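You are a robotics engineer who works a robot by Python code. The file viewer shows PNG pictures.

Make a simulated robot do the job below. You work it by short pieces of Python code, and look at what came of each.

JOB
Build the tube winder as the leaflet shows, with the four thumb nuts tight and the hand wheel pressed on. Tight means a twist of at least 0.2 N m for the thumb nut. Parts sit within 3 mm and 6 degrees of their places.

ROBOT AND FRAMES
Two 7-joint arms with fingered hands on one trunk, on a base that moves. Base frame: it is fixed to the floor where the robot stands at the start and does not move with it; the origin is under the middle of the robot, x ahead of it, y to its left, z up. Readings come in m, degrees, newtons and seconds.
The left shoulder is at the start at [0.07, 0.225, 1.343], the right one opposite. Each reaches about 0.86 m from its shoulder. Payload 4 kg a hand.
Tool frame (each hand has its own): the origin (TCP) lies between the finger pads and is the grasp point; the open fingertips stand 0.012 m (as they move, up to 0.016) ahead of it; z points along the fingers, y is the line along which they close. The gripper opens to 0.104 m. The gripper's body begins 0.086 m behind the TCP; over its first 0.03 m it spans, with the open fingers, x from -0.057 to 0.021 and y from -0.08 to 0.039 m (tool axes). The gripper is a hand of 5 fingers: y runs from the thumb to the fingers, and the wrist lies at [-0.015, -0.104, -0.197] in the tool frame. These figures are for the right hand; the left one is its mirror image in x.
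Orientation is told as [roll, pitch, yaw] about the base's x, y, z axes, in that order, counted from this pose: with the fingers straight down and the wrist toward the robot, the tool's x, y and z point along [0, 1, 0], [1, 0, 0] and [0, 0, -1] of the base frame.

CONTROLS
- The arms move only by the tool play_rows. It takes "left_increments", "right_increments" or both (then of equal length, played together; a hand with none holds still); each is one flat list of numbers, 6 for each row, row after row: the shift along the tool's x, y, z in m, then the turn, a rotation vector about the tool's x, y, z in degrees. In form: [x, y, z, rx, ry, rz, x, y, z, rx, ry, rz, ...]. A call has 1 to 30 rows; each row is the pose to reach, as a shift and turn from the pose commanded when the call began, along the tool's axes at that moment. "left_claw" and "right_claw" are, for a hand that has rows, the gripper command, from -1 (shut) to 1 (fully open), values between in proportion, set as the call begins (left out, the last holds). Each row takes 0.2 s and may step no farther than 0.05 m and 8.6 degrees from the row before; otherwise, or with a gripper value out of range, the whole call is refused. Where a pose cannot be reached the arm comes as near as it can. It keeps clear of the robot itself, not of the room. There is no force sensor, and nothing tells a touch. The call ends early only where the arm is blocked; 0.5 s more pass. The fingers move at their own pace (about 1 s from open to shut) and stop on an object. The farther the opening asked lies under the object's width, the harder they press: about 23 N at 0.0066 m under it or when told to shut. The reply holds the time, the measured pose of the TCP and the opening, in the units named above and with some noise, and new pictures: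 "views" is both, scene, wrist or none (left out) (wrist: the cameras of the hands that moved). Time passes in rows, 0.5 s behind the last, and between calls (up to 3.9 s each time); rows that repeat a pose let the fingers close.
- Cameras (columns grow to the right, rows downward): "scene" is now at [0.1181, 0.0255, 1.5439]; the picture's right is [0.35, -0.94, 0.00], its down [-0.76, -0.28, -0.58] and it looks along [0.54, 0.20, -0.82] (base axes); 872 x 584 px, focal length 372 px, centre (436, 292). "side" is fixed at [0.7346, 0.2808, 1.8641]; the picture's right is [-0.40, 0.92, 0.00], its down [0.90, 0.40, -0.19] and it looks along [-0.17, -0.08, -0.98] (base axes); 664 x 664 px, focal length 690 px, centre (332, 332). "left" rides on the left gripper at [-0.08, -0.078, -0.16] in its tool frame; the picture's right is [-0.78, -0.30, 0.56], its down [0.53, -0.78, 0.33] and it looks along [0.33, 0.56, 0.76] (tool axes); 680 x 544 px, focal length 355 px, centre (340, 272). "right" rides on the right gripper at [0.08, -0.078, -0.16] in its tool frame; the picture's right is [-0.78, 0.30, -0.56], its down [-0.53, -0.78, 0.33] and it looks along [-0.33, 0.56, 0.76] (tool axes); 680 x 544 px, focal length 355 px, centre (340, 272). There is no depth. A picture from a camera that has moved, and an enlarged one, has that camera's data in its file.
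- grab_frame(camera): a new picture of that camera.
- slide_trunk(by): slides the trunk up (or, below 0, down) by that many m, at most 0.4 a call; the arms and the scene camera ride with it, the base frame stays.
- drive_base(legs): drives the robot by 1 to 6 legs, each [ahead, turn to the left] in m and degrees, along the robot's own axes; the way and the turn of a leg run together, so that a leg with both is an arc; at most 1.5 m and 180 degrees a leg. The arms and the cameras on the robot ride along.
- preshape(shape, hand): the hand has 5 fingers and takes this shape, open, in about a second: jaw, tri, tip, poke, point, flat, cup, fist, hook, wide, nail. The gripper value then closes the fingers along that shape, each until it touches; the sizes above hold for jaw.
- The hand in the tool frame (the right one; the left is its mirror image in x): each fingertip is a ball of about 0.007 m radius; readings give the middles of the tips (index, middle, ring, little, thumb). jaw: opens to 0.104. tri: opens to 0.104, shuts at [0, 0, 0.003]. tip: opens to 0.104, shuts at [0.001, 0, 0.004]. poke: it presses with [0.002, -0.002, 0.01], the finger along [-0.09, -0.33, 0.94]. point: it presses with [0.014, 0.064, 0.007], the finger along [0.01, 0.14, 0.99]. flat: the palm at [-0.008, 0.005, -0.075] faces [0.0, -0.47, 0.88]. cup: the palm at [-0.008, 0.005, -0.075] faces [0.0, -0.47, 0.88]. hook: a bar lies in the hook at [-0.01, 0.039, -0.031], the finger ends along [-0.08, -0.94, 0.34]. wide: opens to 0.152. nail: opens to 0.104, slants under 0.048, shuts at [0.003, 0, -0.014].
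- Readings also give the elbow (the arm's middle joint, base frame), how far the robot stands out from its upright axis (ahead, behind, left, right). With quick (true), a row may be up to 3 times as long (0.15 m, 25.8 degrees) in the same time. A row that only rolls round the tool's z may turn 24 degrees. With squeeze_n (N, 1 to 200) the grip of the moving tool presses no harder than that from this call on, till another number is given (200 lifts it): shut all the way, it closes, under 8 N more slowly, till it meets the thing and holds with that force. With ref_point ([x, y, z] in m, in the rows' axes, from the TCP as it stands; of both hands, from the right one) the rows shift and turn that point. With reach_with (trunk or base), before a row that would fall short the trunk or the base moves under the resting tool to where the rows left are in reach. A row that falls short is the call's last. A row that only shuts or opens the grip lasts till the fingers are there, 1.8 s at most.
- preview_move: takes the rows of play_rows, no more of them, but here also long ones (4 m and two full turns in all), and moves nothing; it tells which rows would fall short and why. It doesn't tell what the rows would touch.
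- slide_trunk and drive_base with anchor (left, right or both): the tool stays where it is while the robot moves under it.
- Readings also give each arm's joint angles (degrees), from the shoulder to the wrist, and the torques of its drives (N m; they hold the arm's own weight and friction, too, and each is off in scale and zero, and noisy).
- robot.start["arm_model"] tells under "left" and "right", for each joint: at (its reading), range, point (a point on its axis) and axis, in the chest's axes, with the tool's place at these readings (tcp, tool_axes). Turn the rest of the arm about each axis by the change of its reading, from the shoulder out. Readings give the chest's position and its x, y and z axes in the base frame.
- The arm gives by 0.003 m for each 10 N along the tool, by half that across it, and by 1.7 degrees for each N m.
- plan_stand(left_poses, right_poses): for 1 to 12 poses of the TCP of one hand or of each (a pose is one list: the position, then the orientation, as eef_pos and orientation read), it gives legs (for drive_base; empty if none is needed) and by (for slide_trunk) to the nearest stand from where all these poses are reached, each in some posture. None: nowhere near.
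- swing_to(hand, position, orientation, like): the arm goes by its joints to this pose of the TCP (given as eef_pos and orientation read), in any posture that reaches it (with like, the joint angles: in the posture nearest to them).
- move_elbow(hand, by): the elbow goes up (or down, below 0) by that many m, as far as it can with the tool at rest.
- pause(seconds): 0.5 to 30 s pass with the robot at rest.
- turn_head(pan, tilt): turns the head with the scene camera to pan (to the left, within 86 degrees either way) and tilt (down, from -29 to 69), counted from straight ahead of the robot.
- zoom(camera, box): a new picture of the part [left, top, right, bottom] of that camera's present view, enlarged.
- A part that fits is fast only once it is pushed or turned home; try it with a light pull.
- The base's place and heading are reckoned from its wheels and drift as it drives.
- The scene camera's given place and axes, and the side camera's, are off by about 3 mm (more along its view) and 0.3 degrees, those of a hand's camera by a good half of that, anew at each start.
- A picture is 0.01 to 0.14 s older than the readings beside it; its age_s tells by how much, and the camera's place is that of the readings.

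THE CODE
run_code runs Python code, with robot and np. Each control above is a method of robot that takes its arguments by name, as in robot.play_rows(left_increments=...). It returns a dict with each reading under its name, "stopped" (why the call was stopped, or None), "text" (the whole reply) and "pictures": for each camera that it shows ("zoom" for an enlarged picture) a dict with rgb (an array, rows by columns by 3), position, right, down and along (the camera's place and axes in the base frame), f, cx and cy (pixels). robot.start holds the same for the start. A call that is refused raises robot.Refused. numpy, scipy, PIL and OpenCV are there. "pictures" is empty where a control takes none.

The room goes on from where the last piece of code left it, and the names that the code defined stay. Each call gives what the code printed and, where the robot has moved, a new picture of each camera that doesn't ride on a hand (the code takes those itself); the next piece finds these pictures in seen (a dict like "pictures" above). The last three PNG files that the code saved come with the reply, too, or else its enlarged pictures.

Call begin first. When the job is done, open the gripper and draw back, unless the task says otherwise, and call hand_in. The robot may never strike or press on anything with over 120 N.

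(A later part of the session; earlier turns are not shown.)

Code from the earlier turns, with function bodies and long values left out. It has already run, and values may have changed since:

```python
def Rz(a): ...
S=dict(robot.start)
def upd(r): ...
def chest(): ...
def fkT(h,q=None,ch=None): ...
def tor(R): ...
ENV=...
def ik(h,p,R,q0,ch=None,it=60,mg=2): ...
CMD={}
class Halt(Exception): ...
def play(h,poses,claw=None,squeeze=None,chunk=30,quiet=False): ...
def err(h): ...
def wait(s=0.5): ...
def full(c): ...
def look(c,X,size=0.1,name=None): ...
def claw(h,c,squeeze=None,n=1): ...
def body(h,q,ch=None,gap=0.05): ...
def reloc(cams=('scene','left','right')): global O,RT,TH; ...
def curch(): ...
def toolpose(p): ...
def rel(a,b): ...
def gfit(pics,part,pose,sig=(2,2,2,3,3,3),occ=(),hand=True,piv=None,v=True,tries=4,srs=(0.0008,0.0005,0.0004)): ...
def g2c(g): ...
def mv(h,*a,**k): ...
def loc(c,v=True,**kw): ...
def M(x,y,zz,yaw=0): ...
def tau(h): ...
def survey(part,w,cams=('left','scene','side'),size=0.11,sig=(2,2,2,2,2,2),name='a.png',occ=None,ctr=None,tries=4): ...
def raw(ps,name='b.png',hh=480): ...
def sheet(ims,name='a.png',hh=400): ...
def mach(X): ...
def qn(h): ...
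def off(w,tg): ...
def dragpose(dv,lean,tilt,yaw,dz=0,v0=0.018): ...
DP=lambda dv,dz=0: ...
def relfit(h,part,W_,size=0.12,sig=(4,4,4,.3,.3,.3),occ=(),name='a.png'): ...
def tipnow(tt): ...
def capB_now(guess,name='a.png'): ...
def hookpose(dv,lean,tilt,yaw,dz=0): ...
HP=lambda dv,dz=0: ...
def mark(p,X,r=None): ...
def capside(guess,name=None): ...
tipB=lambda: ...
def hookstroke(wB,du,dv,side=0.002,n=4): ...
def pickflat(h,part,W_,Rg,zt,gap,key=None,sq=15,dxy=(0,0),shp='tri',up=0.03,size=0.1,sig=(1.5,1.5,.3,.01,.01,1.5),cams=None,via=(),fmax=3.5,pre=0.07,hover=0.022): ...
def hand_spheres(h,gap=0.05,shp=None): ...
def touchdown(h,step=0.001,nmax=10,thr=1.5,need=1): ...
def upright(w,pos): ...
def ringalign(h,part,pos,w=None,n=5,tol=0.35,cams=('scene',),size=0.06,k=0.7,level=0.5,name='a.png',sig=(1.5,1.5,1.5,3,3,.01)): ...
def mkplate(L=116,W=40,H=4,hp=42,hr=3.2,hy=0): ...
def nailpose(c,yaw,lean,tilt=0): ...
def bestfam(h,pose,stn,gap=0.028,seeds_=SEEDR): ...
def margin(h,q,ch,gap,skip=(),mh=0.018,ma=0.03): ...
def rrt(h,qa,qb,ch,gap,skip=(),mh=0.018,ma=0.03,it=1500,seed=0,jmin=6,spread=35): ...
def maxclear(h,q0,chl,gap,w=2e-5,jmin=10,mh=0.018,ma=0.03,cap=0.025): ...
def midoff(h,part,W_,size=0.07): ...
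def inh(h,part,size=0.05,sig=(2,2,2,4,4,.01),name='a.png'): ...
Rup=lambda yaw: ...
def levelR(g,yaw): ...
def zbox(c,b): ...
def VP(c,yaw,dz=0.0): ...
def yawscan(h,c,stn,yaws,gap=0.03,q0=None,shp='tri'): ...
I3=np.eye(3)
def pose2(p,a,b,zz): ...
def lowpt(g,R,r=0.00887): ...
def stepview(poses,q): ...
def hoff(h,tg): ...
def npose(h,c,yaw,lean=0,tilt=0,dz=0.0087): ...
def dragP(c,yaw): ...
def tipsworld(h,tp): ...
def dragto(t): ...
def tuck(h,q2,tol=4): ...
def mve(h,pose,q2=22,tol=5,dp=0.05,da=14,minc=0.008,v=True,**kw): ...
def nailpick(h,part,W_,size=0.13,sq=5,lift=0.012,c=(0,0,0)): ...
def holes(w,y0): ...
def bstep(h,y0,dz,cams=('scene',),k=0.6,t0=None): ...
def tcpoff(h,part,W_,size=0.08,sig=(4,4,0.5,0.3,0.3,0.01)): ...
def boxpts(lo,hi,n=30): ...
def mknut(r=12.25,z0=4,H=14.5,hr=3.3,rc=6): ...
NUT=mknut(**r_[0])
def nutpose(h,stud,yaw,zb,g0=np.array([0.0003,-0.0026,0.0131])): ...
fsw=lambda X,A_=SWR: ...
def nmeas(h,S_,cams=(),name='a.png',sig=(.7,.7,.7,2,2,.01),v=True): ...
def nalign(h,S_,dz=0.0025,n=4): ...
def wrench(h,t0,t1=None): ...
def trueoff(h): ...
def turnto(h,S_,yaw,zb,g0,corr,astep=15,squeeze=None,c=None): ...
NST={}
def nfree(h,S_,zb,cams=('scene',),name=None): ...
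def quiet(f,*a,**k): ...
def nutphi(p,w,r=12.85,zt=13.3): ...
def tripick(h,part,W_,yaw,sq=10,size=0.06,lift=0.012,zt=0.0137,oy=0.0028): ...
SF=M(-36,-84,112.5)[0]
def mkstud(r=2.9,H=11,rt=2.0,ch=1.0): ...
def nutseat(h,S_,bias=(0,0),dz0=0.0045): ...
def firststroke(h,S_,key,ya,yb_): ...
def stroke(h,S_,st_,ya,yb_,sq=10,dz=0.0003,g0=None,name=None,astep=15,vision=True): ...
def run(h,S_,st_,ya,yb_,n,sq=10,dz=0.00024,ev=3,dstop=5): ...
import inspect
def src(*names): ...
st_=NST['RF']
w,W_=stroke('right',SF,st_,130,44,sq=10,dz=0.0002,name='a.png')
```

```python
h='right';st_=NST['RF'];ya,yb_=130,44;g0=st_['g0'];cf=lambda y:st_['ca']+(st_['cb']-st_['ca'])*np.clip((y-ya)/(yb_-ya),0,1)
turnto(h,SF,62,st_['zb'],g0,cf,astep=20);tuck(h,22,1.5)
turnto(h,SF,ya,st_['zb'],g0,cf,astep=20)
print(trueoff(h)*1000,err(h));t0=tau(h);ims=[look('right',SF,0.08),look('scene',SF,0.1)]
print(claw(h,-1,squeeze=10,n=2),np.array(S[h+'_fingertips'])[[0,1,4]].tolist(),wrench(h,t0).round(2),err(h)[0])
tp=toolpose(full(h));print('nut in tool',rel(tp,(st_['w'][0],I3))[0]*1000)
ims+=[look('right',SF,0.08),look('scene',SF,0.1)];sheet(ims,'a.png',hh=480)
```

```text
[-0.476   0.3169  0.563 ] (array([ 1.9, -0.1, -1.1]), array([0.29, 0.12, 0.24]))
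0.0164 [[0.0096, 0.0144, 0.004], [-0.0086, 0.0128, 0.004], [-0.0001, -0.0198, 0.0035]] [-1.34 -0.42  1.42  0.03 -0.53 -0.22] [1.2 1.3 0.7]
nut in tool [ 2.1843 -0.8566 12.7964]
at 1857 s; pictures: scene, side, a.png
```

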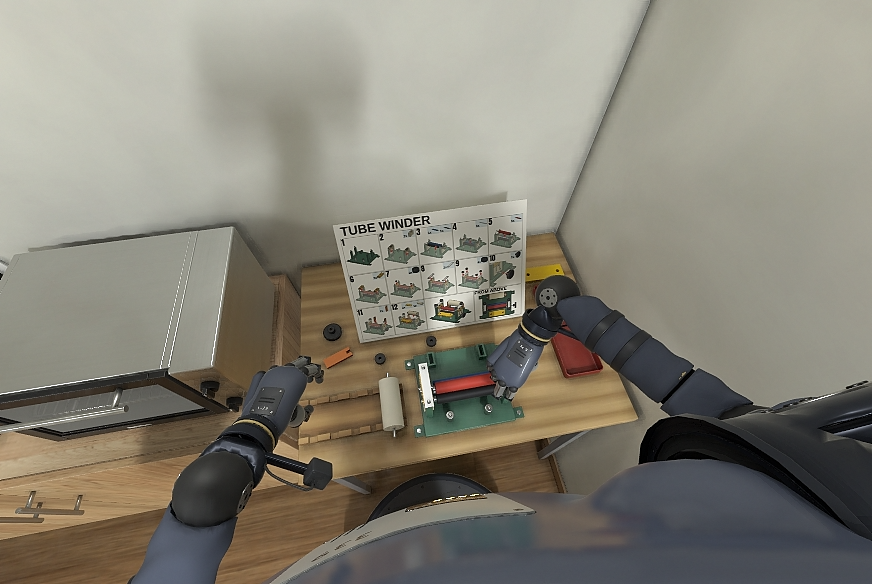

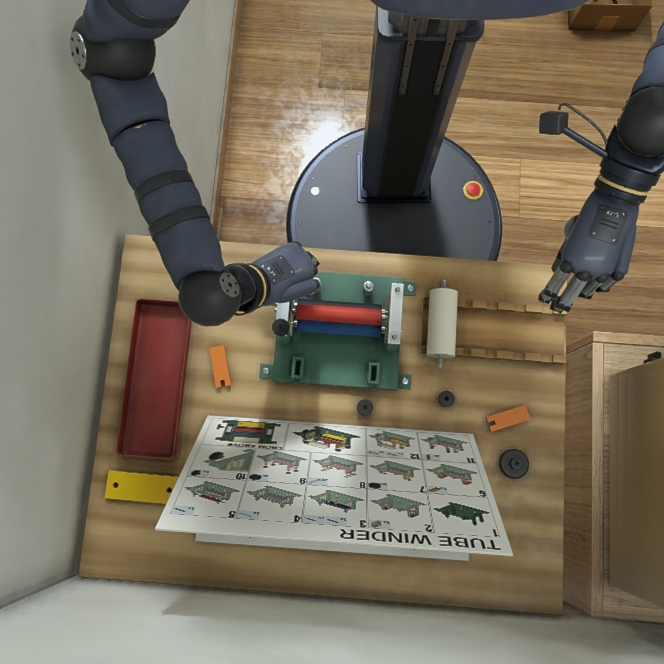

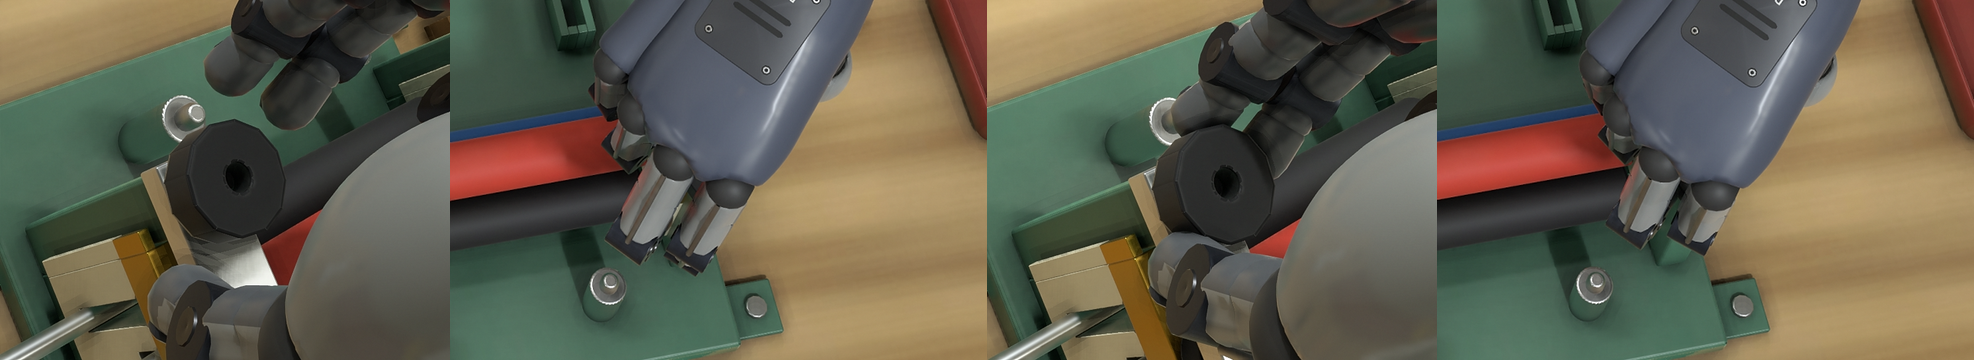

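```python
def spin(h,g,dy,astep=10,dz=0):
    p0,R0_=CMD[h];cen=p0+R0_@g;n=max(1,int(np.ceil(abs(dy)/astep)));L=[]
    for i in range(1,n+1):
        R=Rz(dy*i/n)@R0_;L.append((cen-R@g-[0,0,dz*i/n],R))
    q=qn(h);mn=1
    for P_ in L:q,e=ik(h,*P_,q,chest());X,r,nm=body(h,q,chest(),0.03)[:3];ia=[i for i,k in enumerate(nm) if k[:2] in('up','fo')];mn=min(mn,min(float((ENV[k](X[ia])-r[ia]).min()) for k in('rwall','oven','leaf')))
    if mn<0.015 or e>1e-3:raise Halt('arm %.3f %.4f'%(mn,e))
    return play(h,L)
def ftip(h):return (np.array(S[h+'_fingertips'])[[0,1,4]]*1000).round(1).tolist()
def ninh(h,w):
    tp=toolpose(full(h));p=look(h,w[0]+[0,0,0.009],0.06);ww=quiet(gfit,[p],NUT,w,sig=(1.5,1.5,.3,.5,.5,.01),occ=[],tries=3);ninh.p=p;ninh.w=ww;return rel(tp,ww)[0]
loc(h,v=False);g=ninh(h,st_['w']);print(g*1000,nutphi(ninh.p,ninh.w));ims=[]
for i in range(4):
    spin(h,g,-21,astep=10.5);loc(h,v=False);gg=ninh(h,st_['w']);print(tor(CMD[h][1]).round(),ftip(h),(gg*1000).round(1),nutphi(ninh.p,ninh.w),'t',np.round(tau(h),2)[4:],err(h));ims.append(ninh.p)
t1=tau(h);claw(h,g2c(0.04),n=1);print(wrench(h,tau(h),t1).round(2),np.round(tau(h),2));raw(ims,'a.png',400)
```

```text
[ 1.0074 -2.2299 12.6685] (4.4, 0.35)
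[ -0.   0. 109.] [[10.2, 13.6, 4.4], [-9.3, 13.4, 2.9], [-4.4, -19.6, 1.9]] [ 0.7 -3.5 10.5] (7.2, 0.28) t [0.8  0.35 0.04] (array([-1.2, -1.1, -0.1]), array([0.12, 0.25, 0.04]))
[ 0. -0. 88.] [[8.7, 13.1, 4.0], [-8.8, 12.0, 2.9], [-5.2, -17.8, 2.1]] [ 1.9 -3.4 11.7] (2.4, 0.24) t [ 0.97 -0.08  0.36] (array([1., 0., 0.]), array([0.3 , 0.09, 0.04]))
[ 0.  0. 67.] [[9.0, 12.0, 3.7], [-7.4, 13.9, 3.9], [-6.6, -18.2, 1.8]] [ 1.3 -4.1 11.8] (22.7, 0.2) t [0.53 0.05 0.41] (array([0.7, 0.6, 0.2]), array([0.22, 0.01, 0.54]))
[ 0.  0. 46.] [[8.7, 9.7, 2.3], [-7.5, 18.2, 4.2], [-10.4, -18.8, 0.7]] [-1.2 -4.6 11.8] (17.1, 0.26) t [-0.59  0.78  0.36] (array([-0.5,  2.7,  1.1]), array([0.56, 0.3 , 0.84]))
[ 1.14  7.31 -2.61 -0.04  0.18  0.71] [0.57 2.53 2.17 4.71 0.49 0.35 0.06]
at 1862 s; pictures: scene, side, a.png
```

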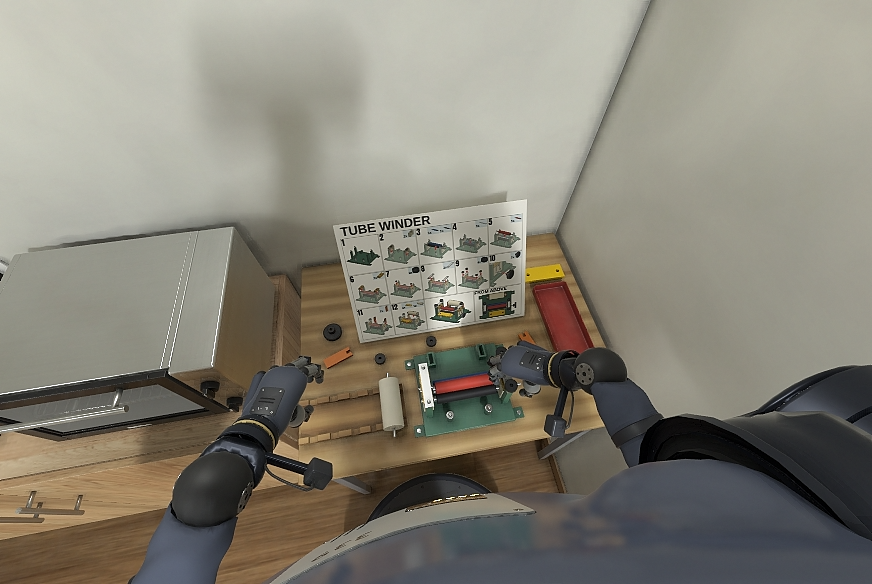

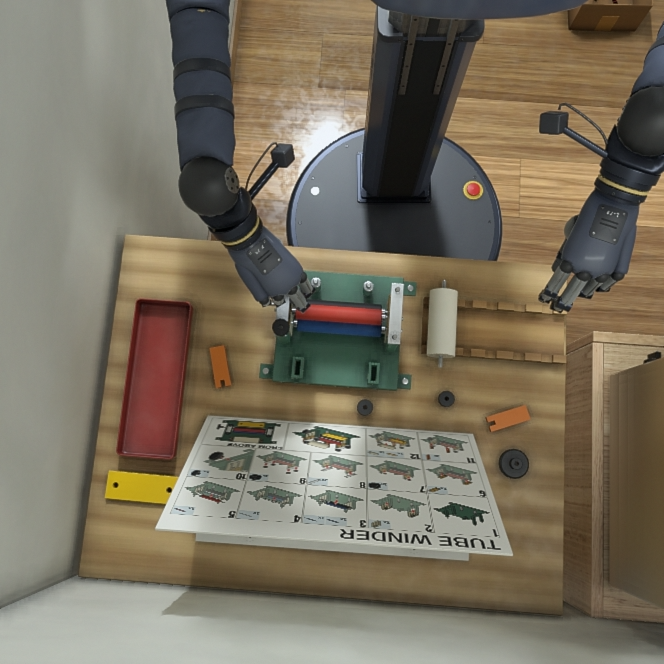

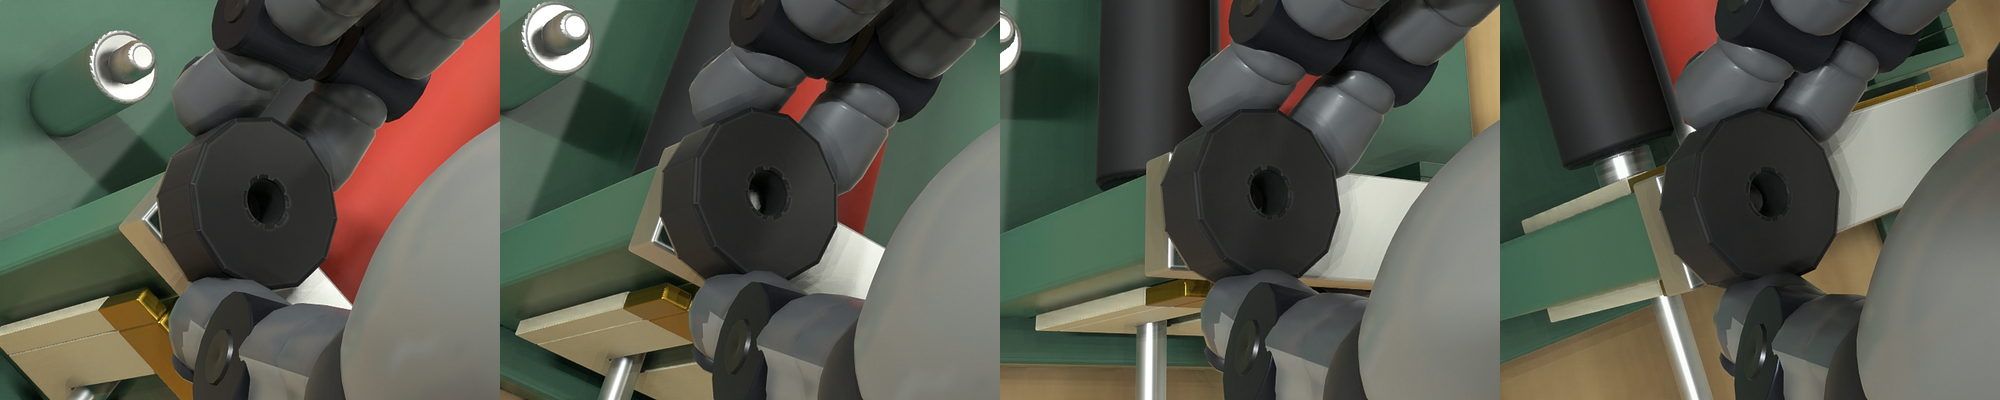

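```python
def tighten(h,S_,st_,ya,n=5,dy=-11,sq=23,pre=True):
    g0=st_['g0'];cf=lambda y:0.5*(st_['ca']+st_['cb'])*[1,1,0]
    if pre and 'mid' in st_:
        ym,qm,qmax=st_['mid']
        if qn(h)[1]>qmax:turnto(h,S_,ym,st_['zb'],g0,cf,astep=20);tuck(h,qm,1.5)
    turnto(h,S_,ya,st_['zb'],g0,cf,astep=20);wait(0.5) if False else None
    loc(h,v=False);g=ninh(h,st_['w']);d=CMD[h][1]@(g-g0)
    if np.linalg.norm(d)>0.0008:mv(h,d=list(d),free=False,check=False,v=False);loc(h,v=False);g=ninh(h,st_['w'])
    ph0=nutphi(ninh.p,ninh.w)[0];t0=tau(h);print('open',(g*1000).round(1),'phi',ph0,'t7',round(t0[6],2))
    claw(h,-1,squeeze=sq,n=3);loc(h,v=False);g=ninh(h,st_['w']);ph=nutphi(ninh.p,ninh.w)[0];print('shut',ftip(h),(g*1000).round(1),'phi',ph,'t7',round(tau(h)[6],2));ims=[ninh.p];tot=(ph-ph0+15)%30-15
    for i in range(n):
        spin(h,g,dy,astep=6);loc(h,v=False);gg=ninh(h,st_['w']);p2,c=nutphi(ninh.p,ninh.w);dp=(p2-ph+20)%30-20;tot+=dp;ph=p2
        print(tor(CMD[h][1])[2].round(),ftip(h),(gg*1000).round(1),'phi',p2,c,'sum %.1f'%tot,'t7',round(tau(h)[6],2),err(h)[0]);ims.append(ninh.p)
    t1=tau(h);claw(h,g2c(0.04),n=2);loc(h,v=False);ninh(h,st_['w']);p2=nutphi(ninh.p,ninh.w)[0];tot+=(p2-ph+15)%30-15
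    print('released: W',wrench(h,tau(h),t1).round(2),'t7',round(tau(h)[6],2),'phi',p2,'turned %.1f'%tot);st_['phi']=p2;sheet(ims,'a.png',300);return tot
tighten('right',SF,NST['RF'],115)
```

```text
open [ 0.4 -2.2 12.7] phi 17.8 t7 0.05
shut [[8.8, 13.3, 3.3], [-7.6, 13.4, 4.0], [0.7, -18.0, 3.0]] [ 0.  -2.  12.7] phi 17.5 t7 0.01
104.0 [[9.7, 12.0, 3.8], [-8.0, 14.7, 2.9], [-2.0, -17.1, 4.3]] [-1.4 -1.8 12.5] phi 14.3 0.28 sum -3.5 t7 0.04 [-1.4 -0.4  0.2]
93.0 [[9.8, 11.8, 4.0], [-8.4, 14.5, 4.1], [-5.0, -17.0, 1.6]] [-2.1 -1.9 12.9] phi 14.6 0.26 sum -3.2 t7 0.06 [-2.8 -0.9 -0.1]
82.0 [[9.8, 11.8, 4.0], [-8.7, 14.1, 3.9], [-4.1, -18.0, 1.4]] [-1.6 -1.7 12.6] phi 3.9 0.24 sum -13.9 t7 0.18 [-2.5  0.  -0.2]
71.0 [[8.8, 12.5, 4.0], [-8.7, 14.1, 3.9], [-1.0, -17.6, 2.9]] [-1.5 -1.8 12.7] phi 22.4 0.22 sum -25.4 t7 0.2 [-2.7  0.5 -0.1]
60.0 [[6.7, 7.9, 3.3], [-8.4, 10.9, 1.2], [13.1, 2.4, -4.4]] [-6.3 -7.4 11.7] phi 27.8 0.14 sum -20.0 t7 -0.22 [-2.4  6.1 -1.1]
released: W [-3.63 12.86 -5.85 -0.24 -0.25 -0.08] t7 0.05 phi 20.4 turned -27.4
at 1873 s; pictures: scene, side, a.png
```

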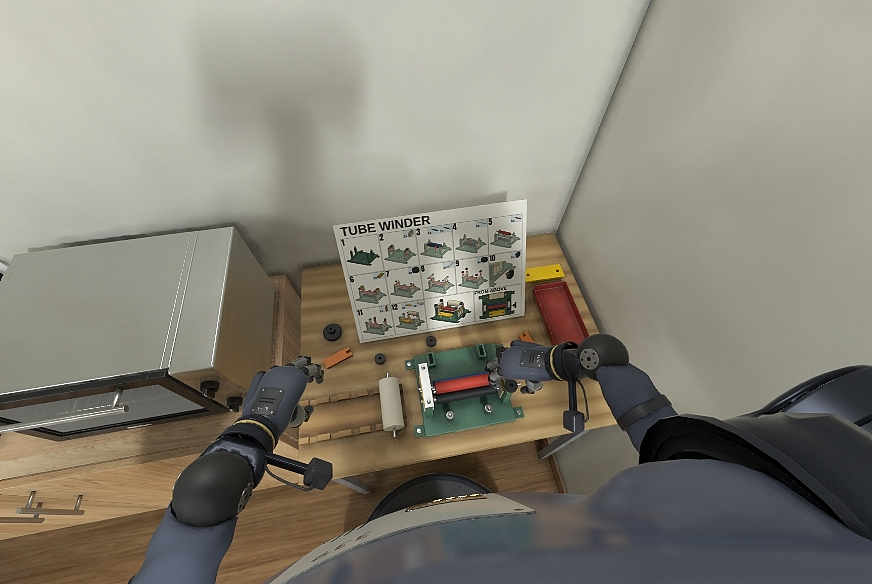

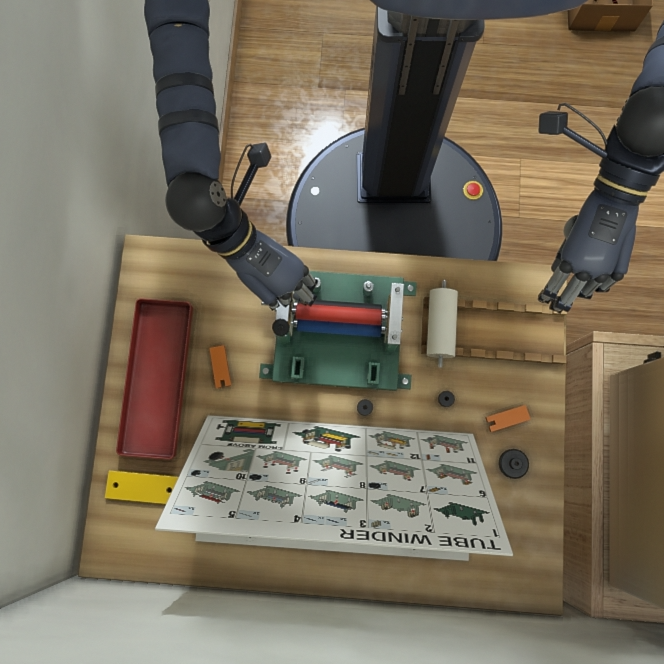

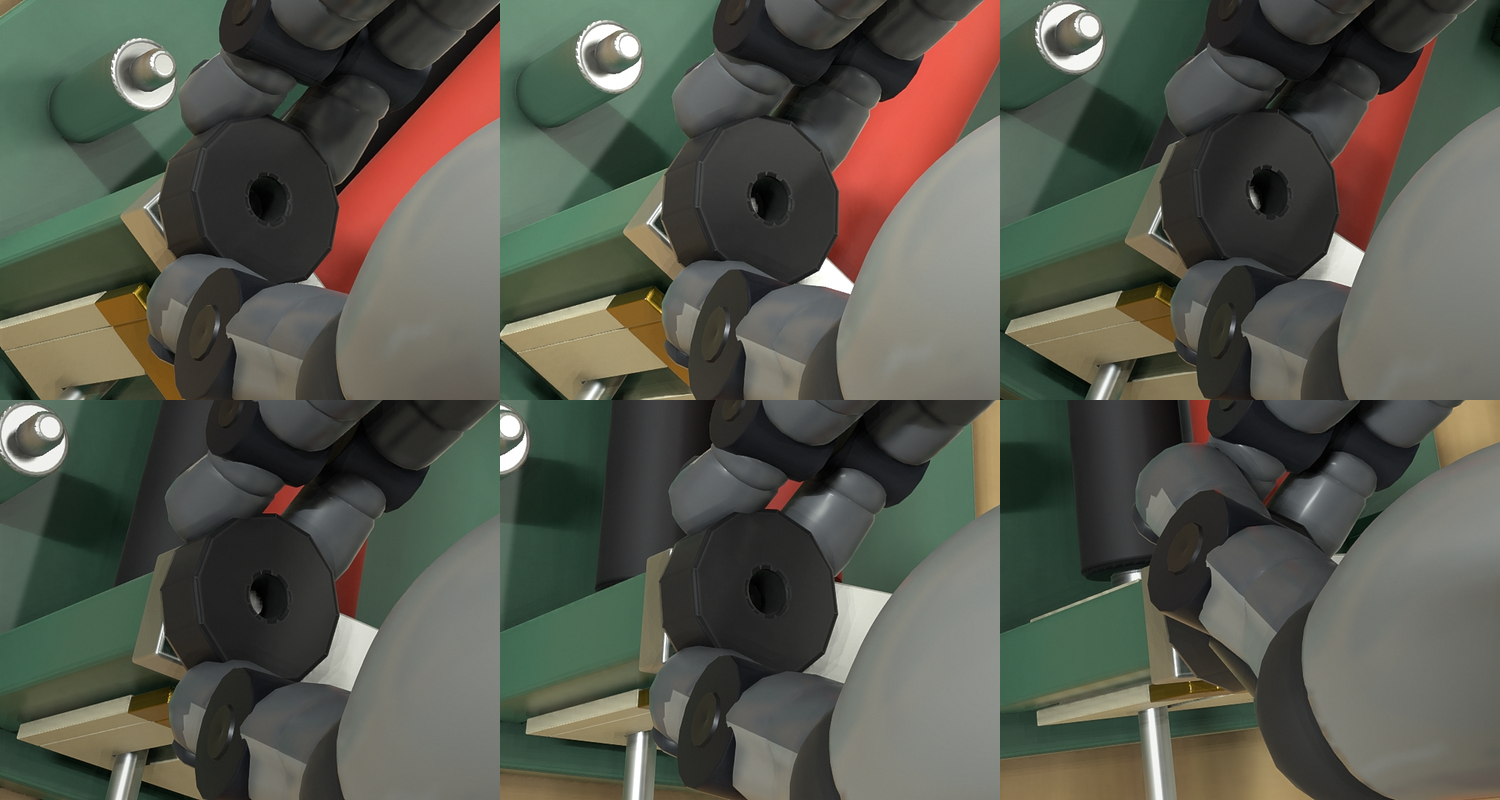

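```python
st_=NST['RF'];w=nfree('right',SF,st_['zb'],name=None);print(mach(w[0]),nutphi(survey.pics[0],w));st_['w']=w;st_['zb']=w[0][2]
tighten('right',SF,st_,110,n=4,dy=-10,sq=20)
```

```text
gfit [-44.2 -83.4 861.9] [ 1.23 -0.51 -0.  ] scores [0.72, 0.72] final 0.71
[-36.  -83.8 103.8] (20.8, 0.13)
open [ 0.1 -2.8 13.8] phi 22.6 t7 0.04
shut [[9.1, 13.7, 4.0], [-8.7, 13.1, 2.1], [-0.4, -19.2, 3.8]] [ 0.1 -2.6 13.7] phi 21.6 t7 0.1
100.0 [[9.1, 13.0, 3.7], [-7.6, 14.0, 4.1], [-2.7, -17.6, 2.4]] [-0.7 -2.1 14.2] phi 22.1 0.27 sum -0.5 t7 0.06 [-1.9 -0.   0.1]
90.0 [[9.1, 12.2, 4.1], [-9.2, 13.2, 4.1], [-4.8, -18.2, 2.9]] [-1.  -2.3 14.4] phi 21.0 0.28 sum -1.6 t7 0.14 [-2.4  0.3  0. ]
80.0 [[8.6, 11.0, 3.5], [-9.1, 13.9, 4.1], [2.3, -17.8, 2.6]] [-2.6 -2.3 14.1] phi 22.4 0.3 sum -0.2 t7 0.12 [-4.   0.   0.8]
70.0 [[8.9, 9.9, 3.6], [-10.0, 13.9, 3.7], [-0.1, -17.4, 3.1]] [-2.9 -1.7 14. ] phi 19.1 0.29 sum -3.5 t7 0.03 [-4.5  0.   0.6]
released: W [-10.31   0.13   0.73  -0.17  -1.02  -0.4 ] t7 0.05 phi 21.3 turned -1.3
at 1883 s; pictures: scene, side, a.png
```

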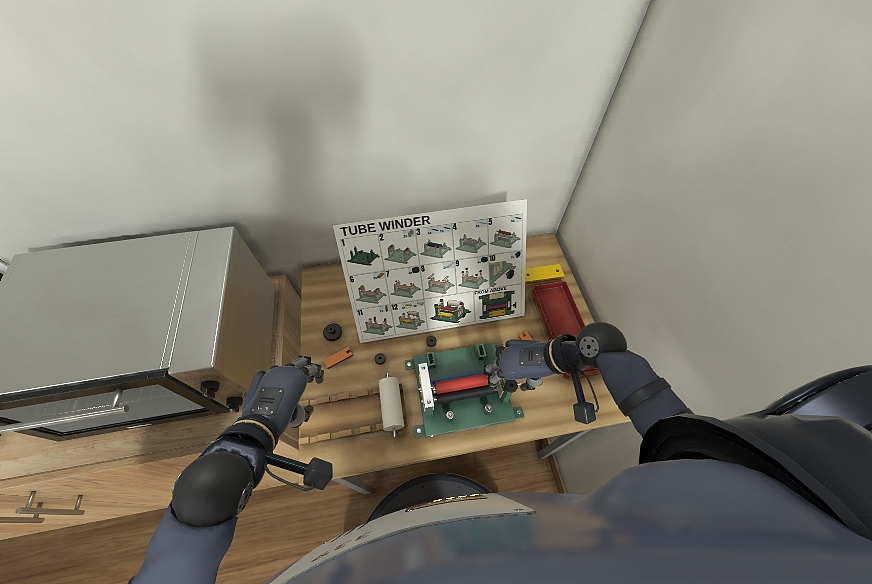

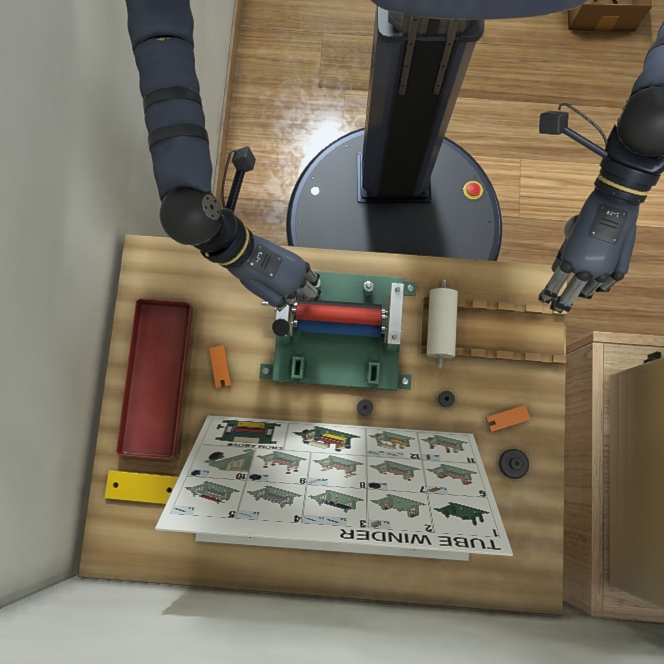

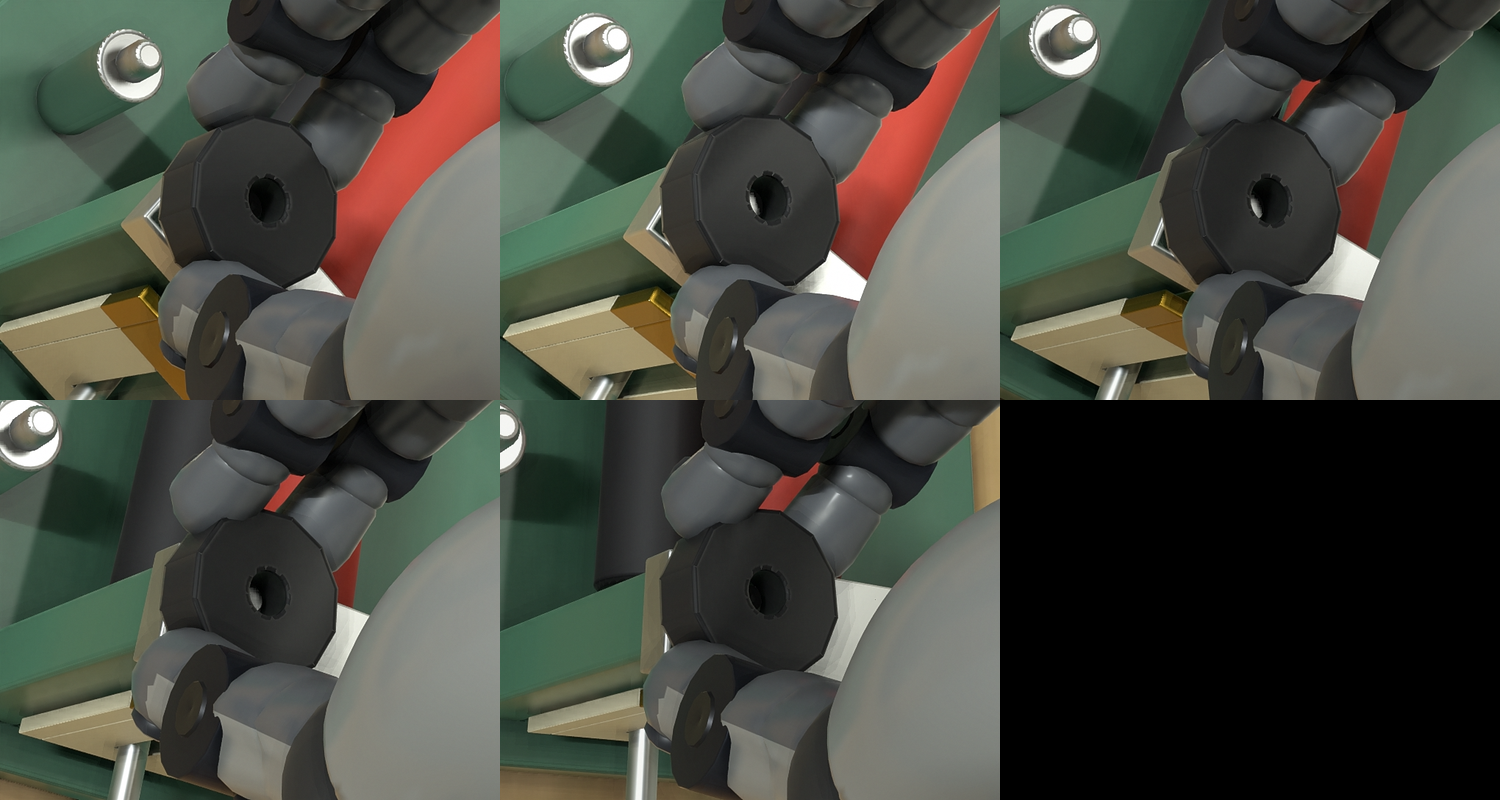

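```python
h='right';p,R,P,A=fkT(h,qn(h),chest())
for i in range(7):
    a=R.T@A[i];pp=R.T@(P[i]-p);r=np.array([0,-0.0026,0.004])-pp;print(i+1,a.round(3),pp.round(3),'lever',np.cross(a,r).round(3))
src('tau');print([k for k in S.keys()])
T_=[]
for i in range(6):
    upd(robot.pause(seconds=0.5));T_.append(tau(h))
print(np.mean(T_,0).round(3),np.std(T_,0).round(3))
```

```text
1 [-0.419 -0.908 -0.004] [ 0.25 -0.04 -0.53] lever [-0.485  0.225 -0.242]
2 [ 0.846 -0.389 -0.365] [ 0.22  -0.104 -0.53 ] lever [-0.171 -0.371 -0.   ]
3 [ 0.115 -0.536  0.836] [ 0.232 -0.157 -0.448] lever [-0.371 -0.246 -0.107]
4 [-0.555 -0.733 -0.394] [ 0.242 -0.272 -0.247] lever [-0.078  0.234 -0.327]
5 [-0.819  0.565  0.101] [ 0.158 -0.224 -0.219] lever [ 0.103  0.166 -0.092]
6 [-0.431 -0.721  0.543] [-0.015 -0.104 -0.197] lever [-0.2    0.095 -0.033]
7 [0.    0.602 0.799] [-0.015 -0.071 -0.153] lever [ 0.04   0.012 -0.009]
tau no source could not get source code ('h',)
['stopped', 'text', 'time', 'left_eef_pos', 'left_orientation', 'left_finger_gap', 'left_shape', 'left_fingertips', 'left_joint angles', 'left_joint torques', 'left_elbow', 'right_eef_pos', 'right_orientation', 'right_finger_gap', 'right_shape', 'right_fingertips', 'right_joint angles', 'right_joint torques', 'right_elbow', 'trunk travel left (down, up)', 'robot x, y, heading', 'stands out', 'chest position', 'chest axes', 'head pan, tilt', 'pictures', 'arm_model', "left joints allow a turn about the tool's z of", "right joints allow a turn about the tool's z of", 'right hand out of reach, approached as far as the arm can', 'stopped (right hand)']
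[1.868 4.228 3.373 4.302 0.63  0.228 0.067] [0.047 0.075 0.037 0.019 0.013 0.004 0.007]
at 1886 s; pictures: scene, side
```

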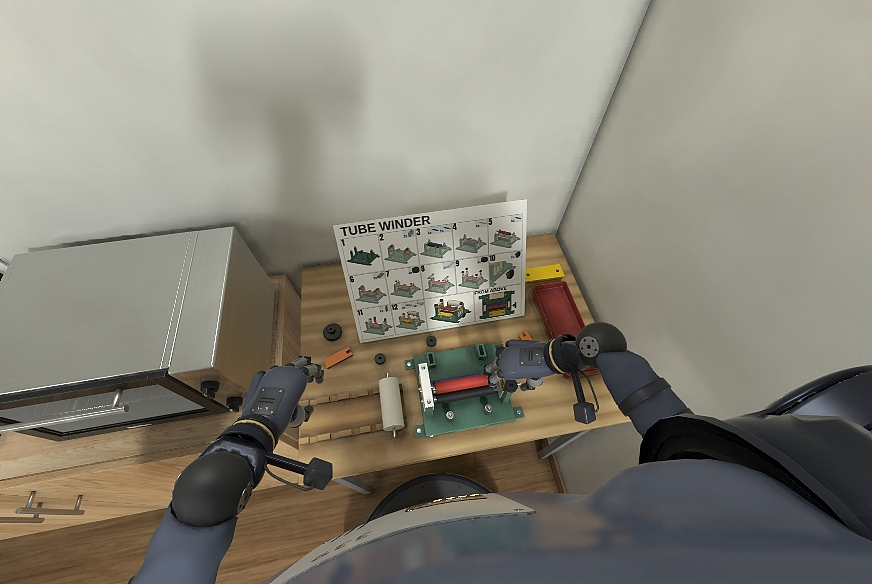

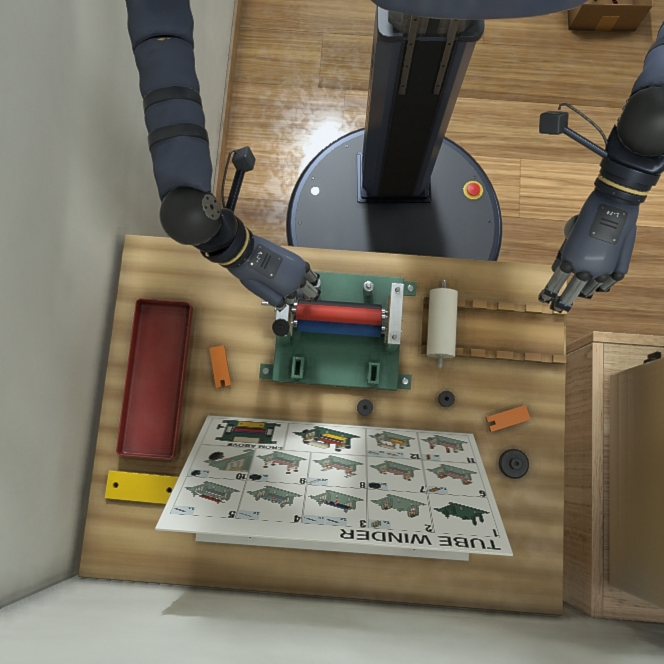

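```python
def mzest(h,dt,g):
    q=qn(h);p,R,P,A=fkT(h,q,chest());c=p+R@np.array([g[0],g[1],0.004])
    J=np.array([np.r_[R.T@np.cross(A[i],c-P[i]),R.T@A[i]] for i in range(7)]);sg=np.array([1.5,1.5,1.0,0.8,0.12,0.1,0.025]);pr=np.array([30,30,10,0.06,0.06,2])
    Aw=np.vstack([J/sg[:,None],np.diag(1/pr)]);b=np.r_[-np.array(dt)/sg,np.zeros(6)];x=np.linalg.lstsq(Aw,b,rcond=None)[0];sd=np.sqrt(np.linalg.inv(Aw.T@Aw)[5,5])
    return x[:3],-x[5],sd
def tight2(h,S_,st_,ya,n=8,dy=-5,sq=23,piv=0.006,xoff=0.0,stop=9):
    sx=1 if h=='right' else -1
    g0=st_['g0']+[xoff,0,0];cf=lambda y:0.5*(st_['ca']+st_['cb'])*[1,1,0]
    if 'mid' in st_:
        ym,qm,qmax=st_['mid']
        if qn(h)[1]>qmax:turnto(h,S_,ym,st_['zb'],g0,cf,astep=20);tuck(h,qm,1.5)
    turnto(h,S_,ya+3,st_['zb'],g0,cf,astep=20)
    loc(h,v=False);g=ninh(h,st_['w']);d=CMD[h][1]@(g-g0)
    if np.linalg.norm(d)>0.0005:mv(h,d=list(d),free=False,check=False,v=False)
    P3=CMD[h];spin(h,g0,-3);P0=CMD[h];gp=g0-[0,piv,0];dry=[]
    for i in range(n):spin(h,gp if False else g0,dy);dry.append(tau(h))
    spin(h,g0,-n*dy+3,astep=20);spin(h,g0,-3);loc(h,v=False);g=ninh(h,st_['w']);ph0=nutphi(ninh.p,ninh.w)[0];print('open',(g*1000).round(1),'phi',ph0)
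    claw(h,-1,squeeze=sq,n=3);print('shut',ftip(h),S[h+'_finger_gap']);ims=[];ph=ph0;tot=0;mx=0
    for i in range(n):
        spin(h,gp,dy);F,mz,sd=mzest(h,np.array(tau(h))-dry[i],g0);f_=ftip(h);mx=max(mx,mz);gg=ninh(h,st_['w']);p2,c=nutphi(ninh.p,ninh.w);tot+=(p2-ph+18)%30-18;ph=p2;ims.append(ninh.p)
        print(tor(CMD[h][1])[2].round(),f_,(gg*1000).round(1),'turn %.1f'%tot,'F',F.round(1),'Mz %.2f+-%.2f'%(mz,sd))
        if abs(f_[2][0]-gg[0]*1000)>stop:break
    claw(h,g2c(0.04),n=2);loc(h,v=False);ninh(h,st_['w']);p2=nutphi(ninh.p,ninh.w)[0];tot+=(p2-ph+15)%30-15
    print('released phi',p2,'turned %.1f'%tot,'max Mz %.2f'%mx);st_['phi']=p2;sheet(ims[1::2] or ims,'a.png',300);return tot,mx
st_['zb']=M(0,0,103.8)[0][2];st_['w']=(np.r_[st_['w'][0][:2],st_['zb']],I3)
tight2('right',SF,st_,105,n=8,sq=20,piv=0.006)
```

```text
open [-0.7 -2.9 12.9] phi 21.3
shut [[8.8, 13.4, 2.7], [-8.4, 12.4, 1.6], [-0.9, -20.5, 3.2]] 0.0165
100.0 [[9.0, 12.8, 3.9], [-8.6, 13.2, 3.6], [-2.2, -19.1, 3.4]] [-0.5 -3.  12.5] turn 0.0 F [ 0.6 -0.1  0.7] Mz -0.05+-0.05
95.0 [[10.1, 12.1, 2.7], [-8.8, 13.9, 2.3], [-3.2, -19.1, 1.6]] [ 0.2 -3.3 12. ] turn 0.8 F [ 1.7 -1.   2.4] Mz 0.20+-0.05
90.0 [[9.7, 10.9, 2.7], [-8.8, 13.9, 2.3], [-3.2, -19.1, 1.6]] [-0.8 -2.5 13.5] turn 2.2 F [ 1.8 -1.1  2.3] Mz 0.21+-0.05
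85.0 [[9.6, 10.8, 3.5], [-9.8, 13.5, 3.8], [-0.3, -18.9, 3.6]] [-1.5 -3.2 12.8] turn 1.8 F [3.6 0.7 4.3] Mz 0.12+-0.05
80.0 [[9.8, 11.1, 3.5], [-9.9, 12.2, 2.8], [-0.3, -18.9, 3.6]] [-0.1 -3.1 12.3] turn 0.5 F [ 3.4 -0.   3.5] Mz 0.17+-0.05
75.0 [[9.8, 10.3, 3.6], [-9.8, 12.8, 3.6], [-1.3, -18.9, 2.6]] [-0.8 -2.6 13.6] turn -0.5 F [ 5.1 -0.3  3.4] Mz 0.33+-0.05
70.0 [[9.8, 10.3, 3.6], [-9.8, 12.8, 3.6], [-2.3, -18.7, 2.6]] [-0.7 -3.5 12.3] turn -0.5 F [ 6.  -0.   3.2] Mz 0.28+-0.05
65.0 [[8.2, 9.7, 2.3], [-9.0, 13.7, 4.0], [-2.8, -18.8, 2.7]] [-1.1 -3.7 13.1] turn -1.9 F [6.8 0.7 3.1] Mz 0.32+-0.05
released phi 21.2 turned -0.1 max Mz 0.33
at 1904 s; pictures: scene, side, a.png
```

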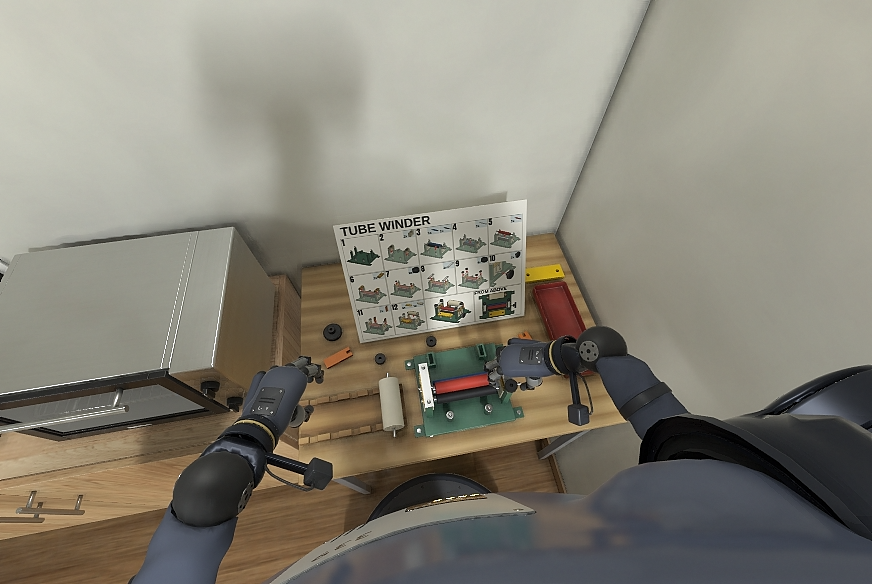

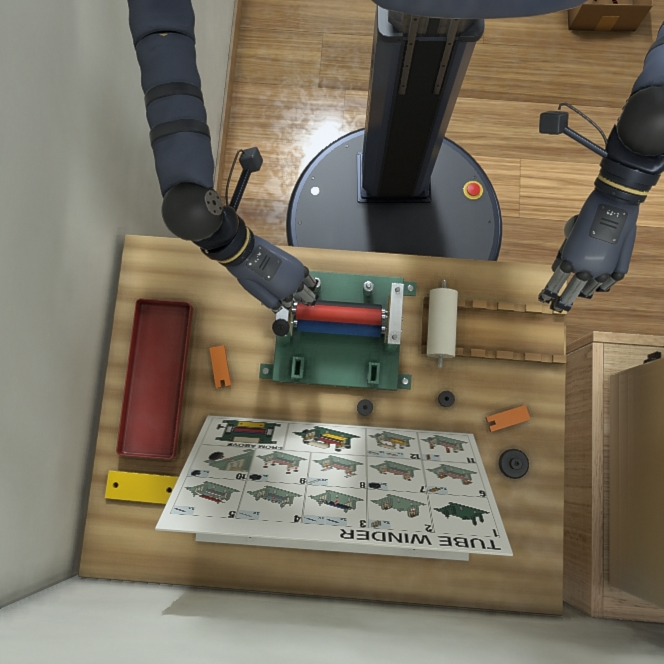

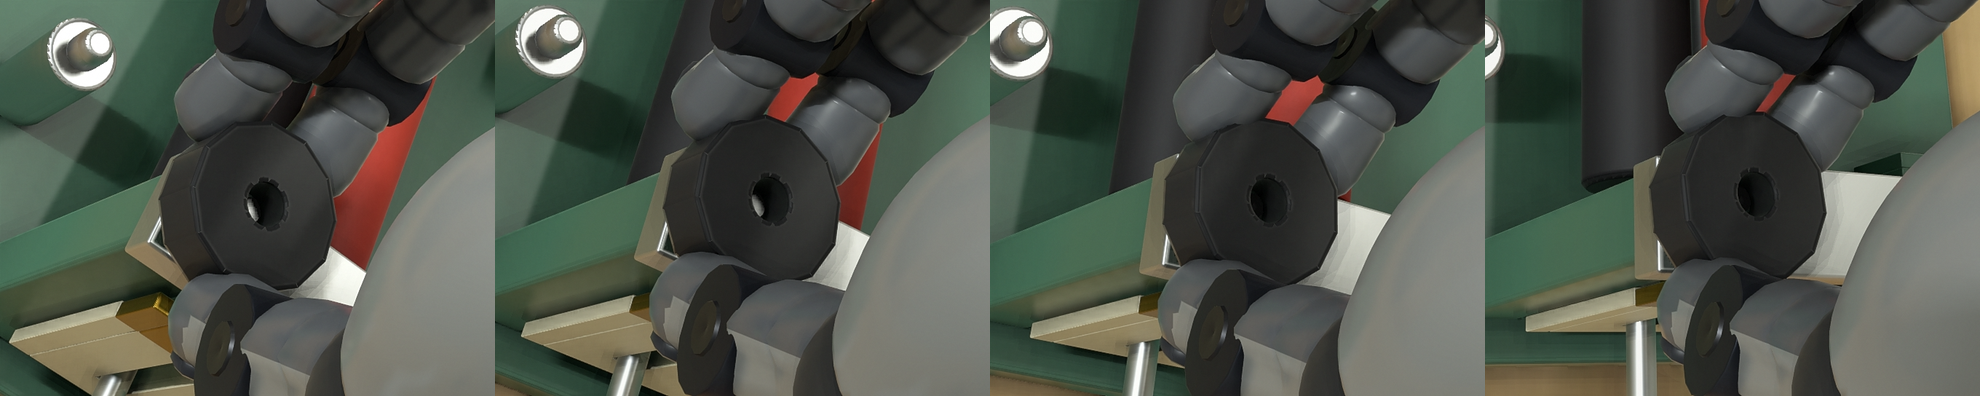

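```python
tight2('right',SF,st_,112,n=10,sq=23,piv=0.008)
```

```text
open [ 0.1 -3.5 13.5] phi 22.0
shut [[8.1, 13.1, 4.5], [-8.2, 12.6, 3.3], [0.0, -19.2, 3.3]] 0.0167
107.0 [[9.5, 12.9, 4.1], [-8.2, 12.6, 3.3], [-1.4, -19.2, 1.7]] [-0.5 -2.8 13.7] turn -3.2 F [ 0.6 -2.2  0.6] Mz 0.11+-0.05
102.0 [[10.5, 12.3, 3.1], [-8.2, 12.6, 3.3], [-1.9, -17.8, 2.3]] [-0.7 -2.2 14.5] turn -1.9 F [ 1.5 -1.6  1.8] Mz 0.07+-0.05
97.0 [[10.5, 12.3, 3.1], [-8.2, 12.6, 3.3], [-3.1, -18.6, 1.9]] [ 0.2 -2.5 13.5] turn -2.0 F [ 1.5 -1.7  1.4] Mz 0.12+-0.05
92.0 [[10.2, 11.8, 3.3], [-8.2, 12.6, 3.3], [-3.1, -18.6, 1.9]] [ 0.5 -2.2 13.6] turn -2.8 F [ 2.  -1.   2.5] Mz 0.22+-0.05
87.0 [[9.7, 12.8, 3.3], [-9.9, 10.3, 2.7], [-2.3, -17.0, 2.5]] [ 2.8 -2.3 13.2] turn -2.0 F [ 0.5 -2.4  1.6] Mz 0.22+-0.05
82.0 [[8.6, 14.6, 3.7], [-9.9, 10.3, 2.7], [-2.6, -18.0, 0.9]] [ 2.7 -2.4 13.2] turn -2.8 F [ 0.6 -2.2  1.6] Mz 0.33+-0.05
77.0 [[8.6, 14.6, 3.7], [-8.6, 10.1, 2.0], [-2.6, -18.0, 0.9]] [ 3.9 -3.1 12.8] turn -6.0 F [ 0.6 -2.8  2.4] Mz 0.32+-0.05
72.0 [[6.9, 14.8, 4.4], [-9.7, 1.8, -0.4], [2.9, -16.1, 2.7]] [ 9.9 -2.5 12.5] turn -8.3 F [-6.2 -5.6 -0.6] Mz 0.22+-0.05
67.0 [[8.0, 14.0, 4.3], [-9.0, -0.3, -1.9], [0.4, -16.1, 2.7]] [ 9.9 -3.1 12.6] turn -6.2 F [-4.9 -6.5 -1.2] Mz 0.19+-0.05
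released phi 15.5 turned -6.5 max Mz 0.33
at 1925 s; pictures: scene, side, a.png
```

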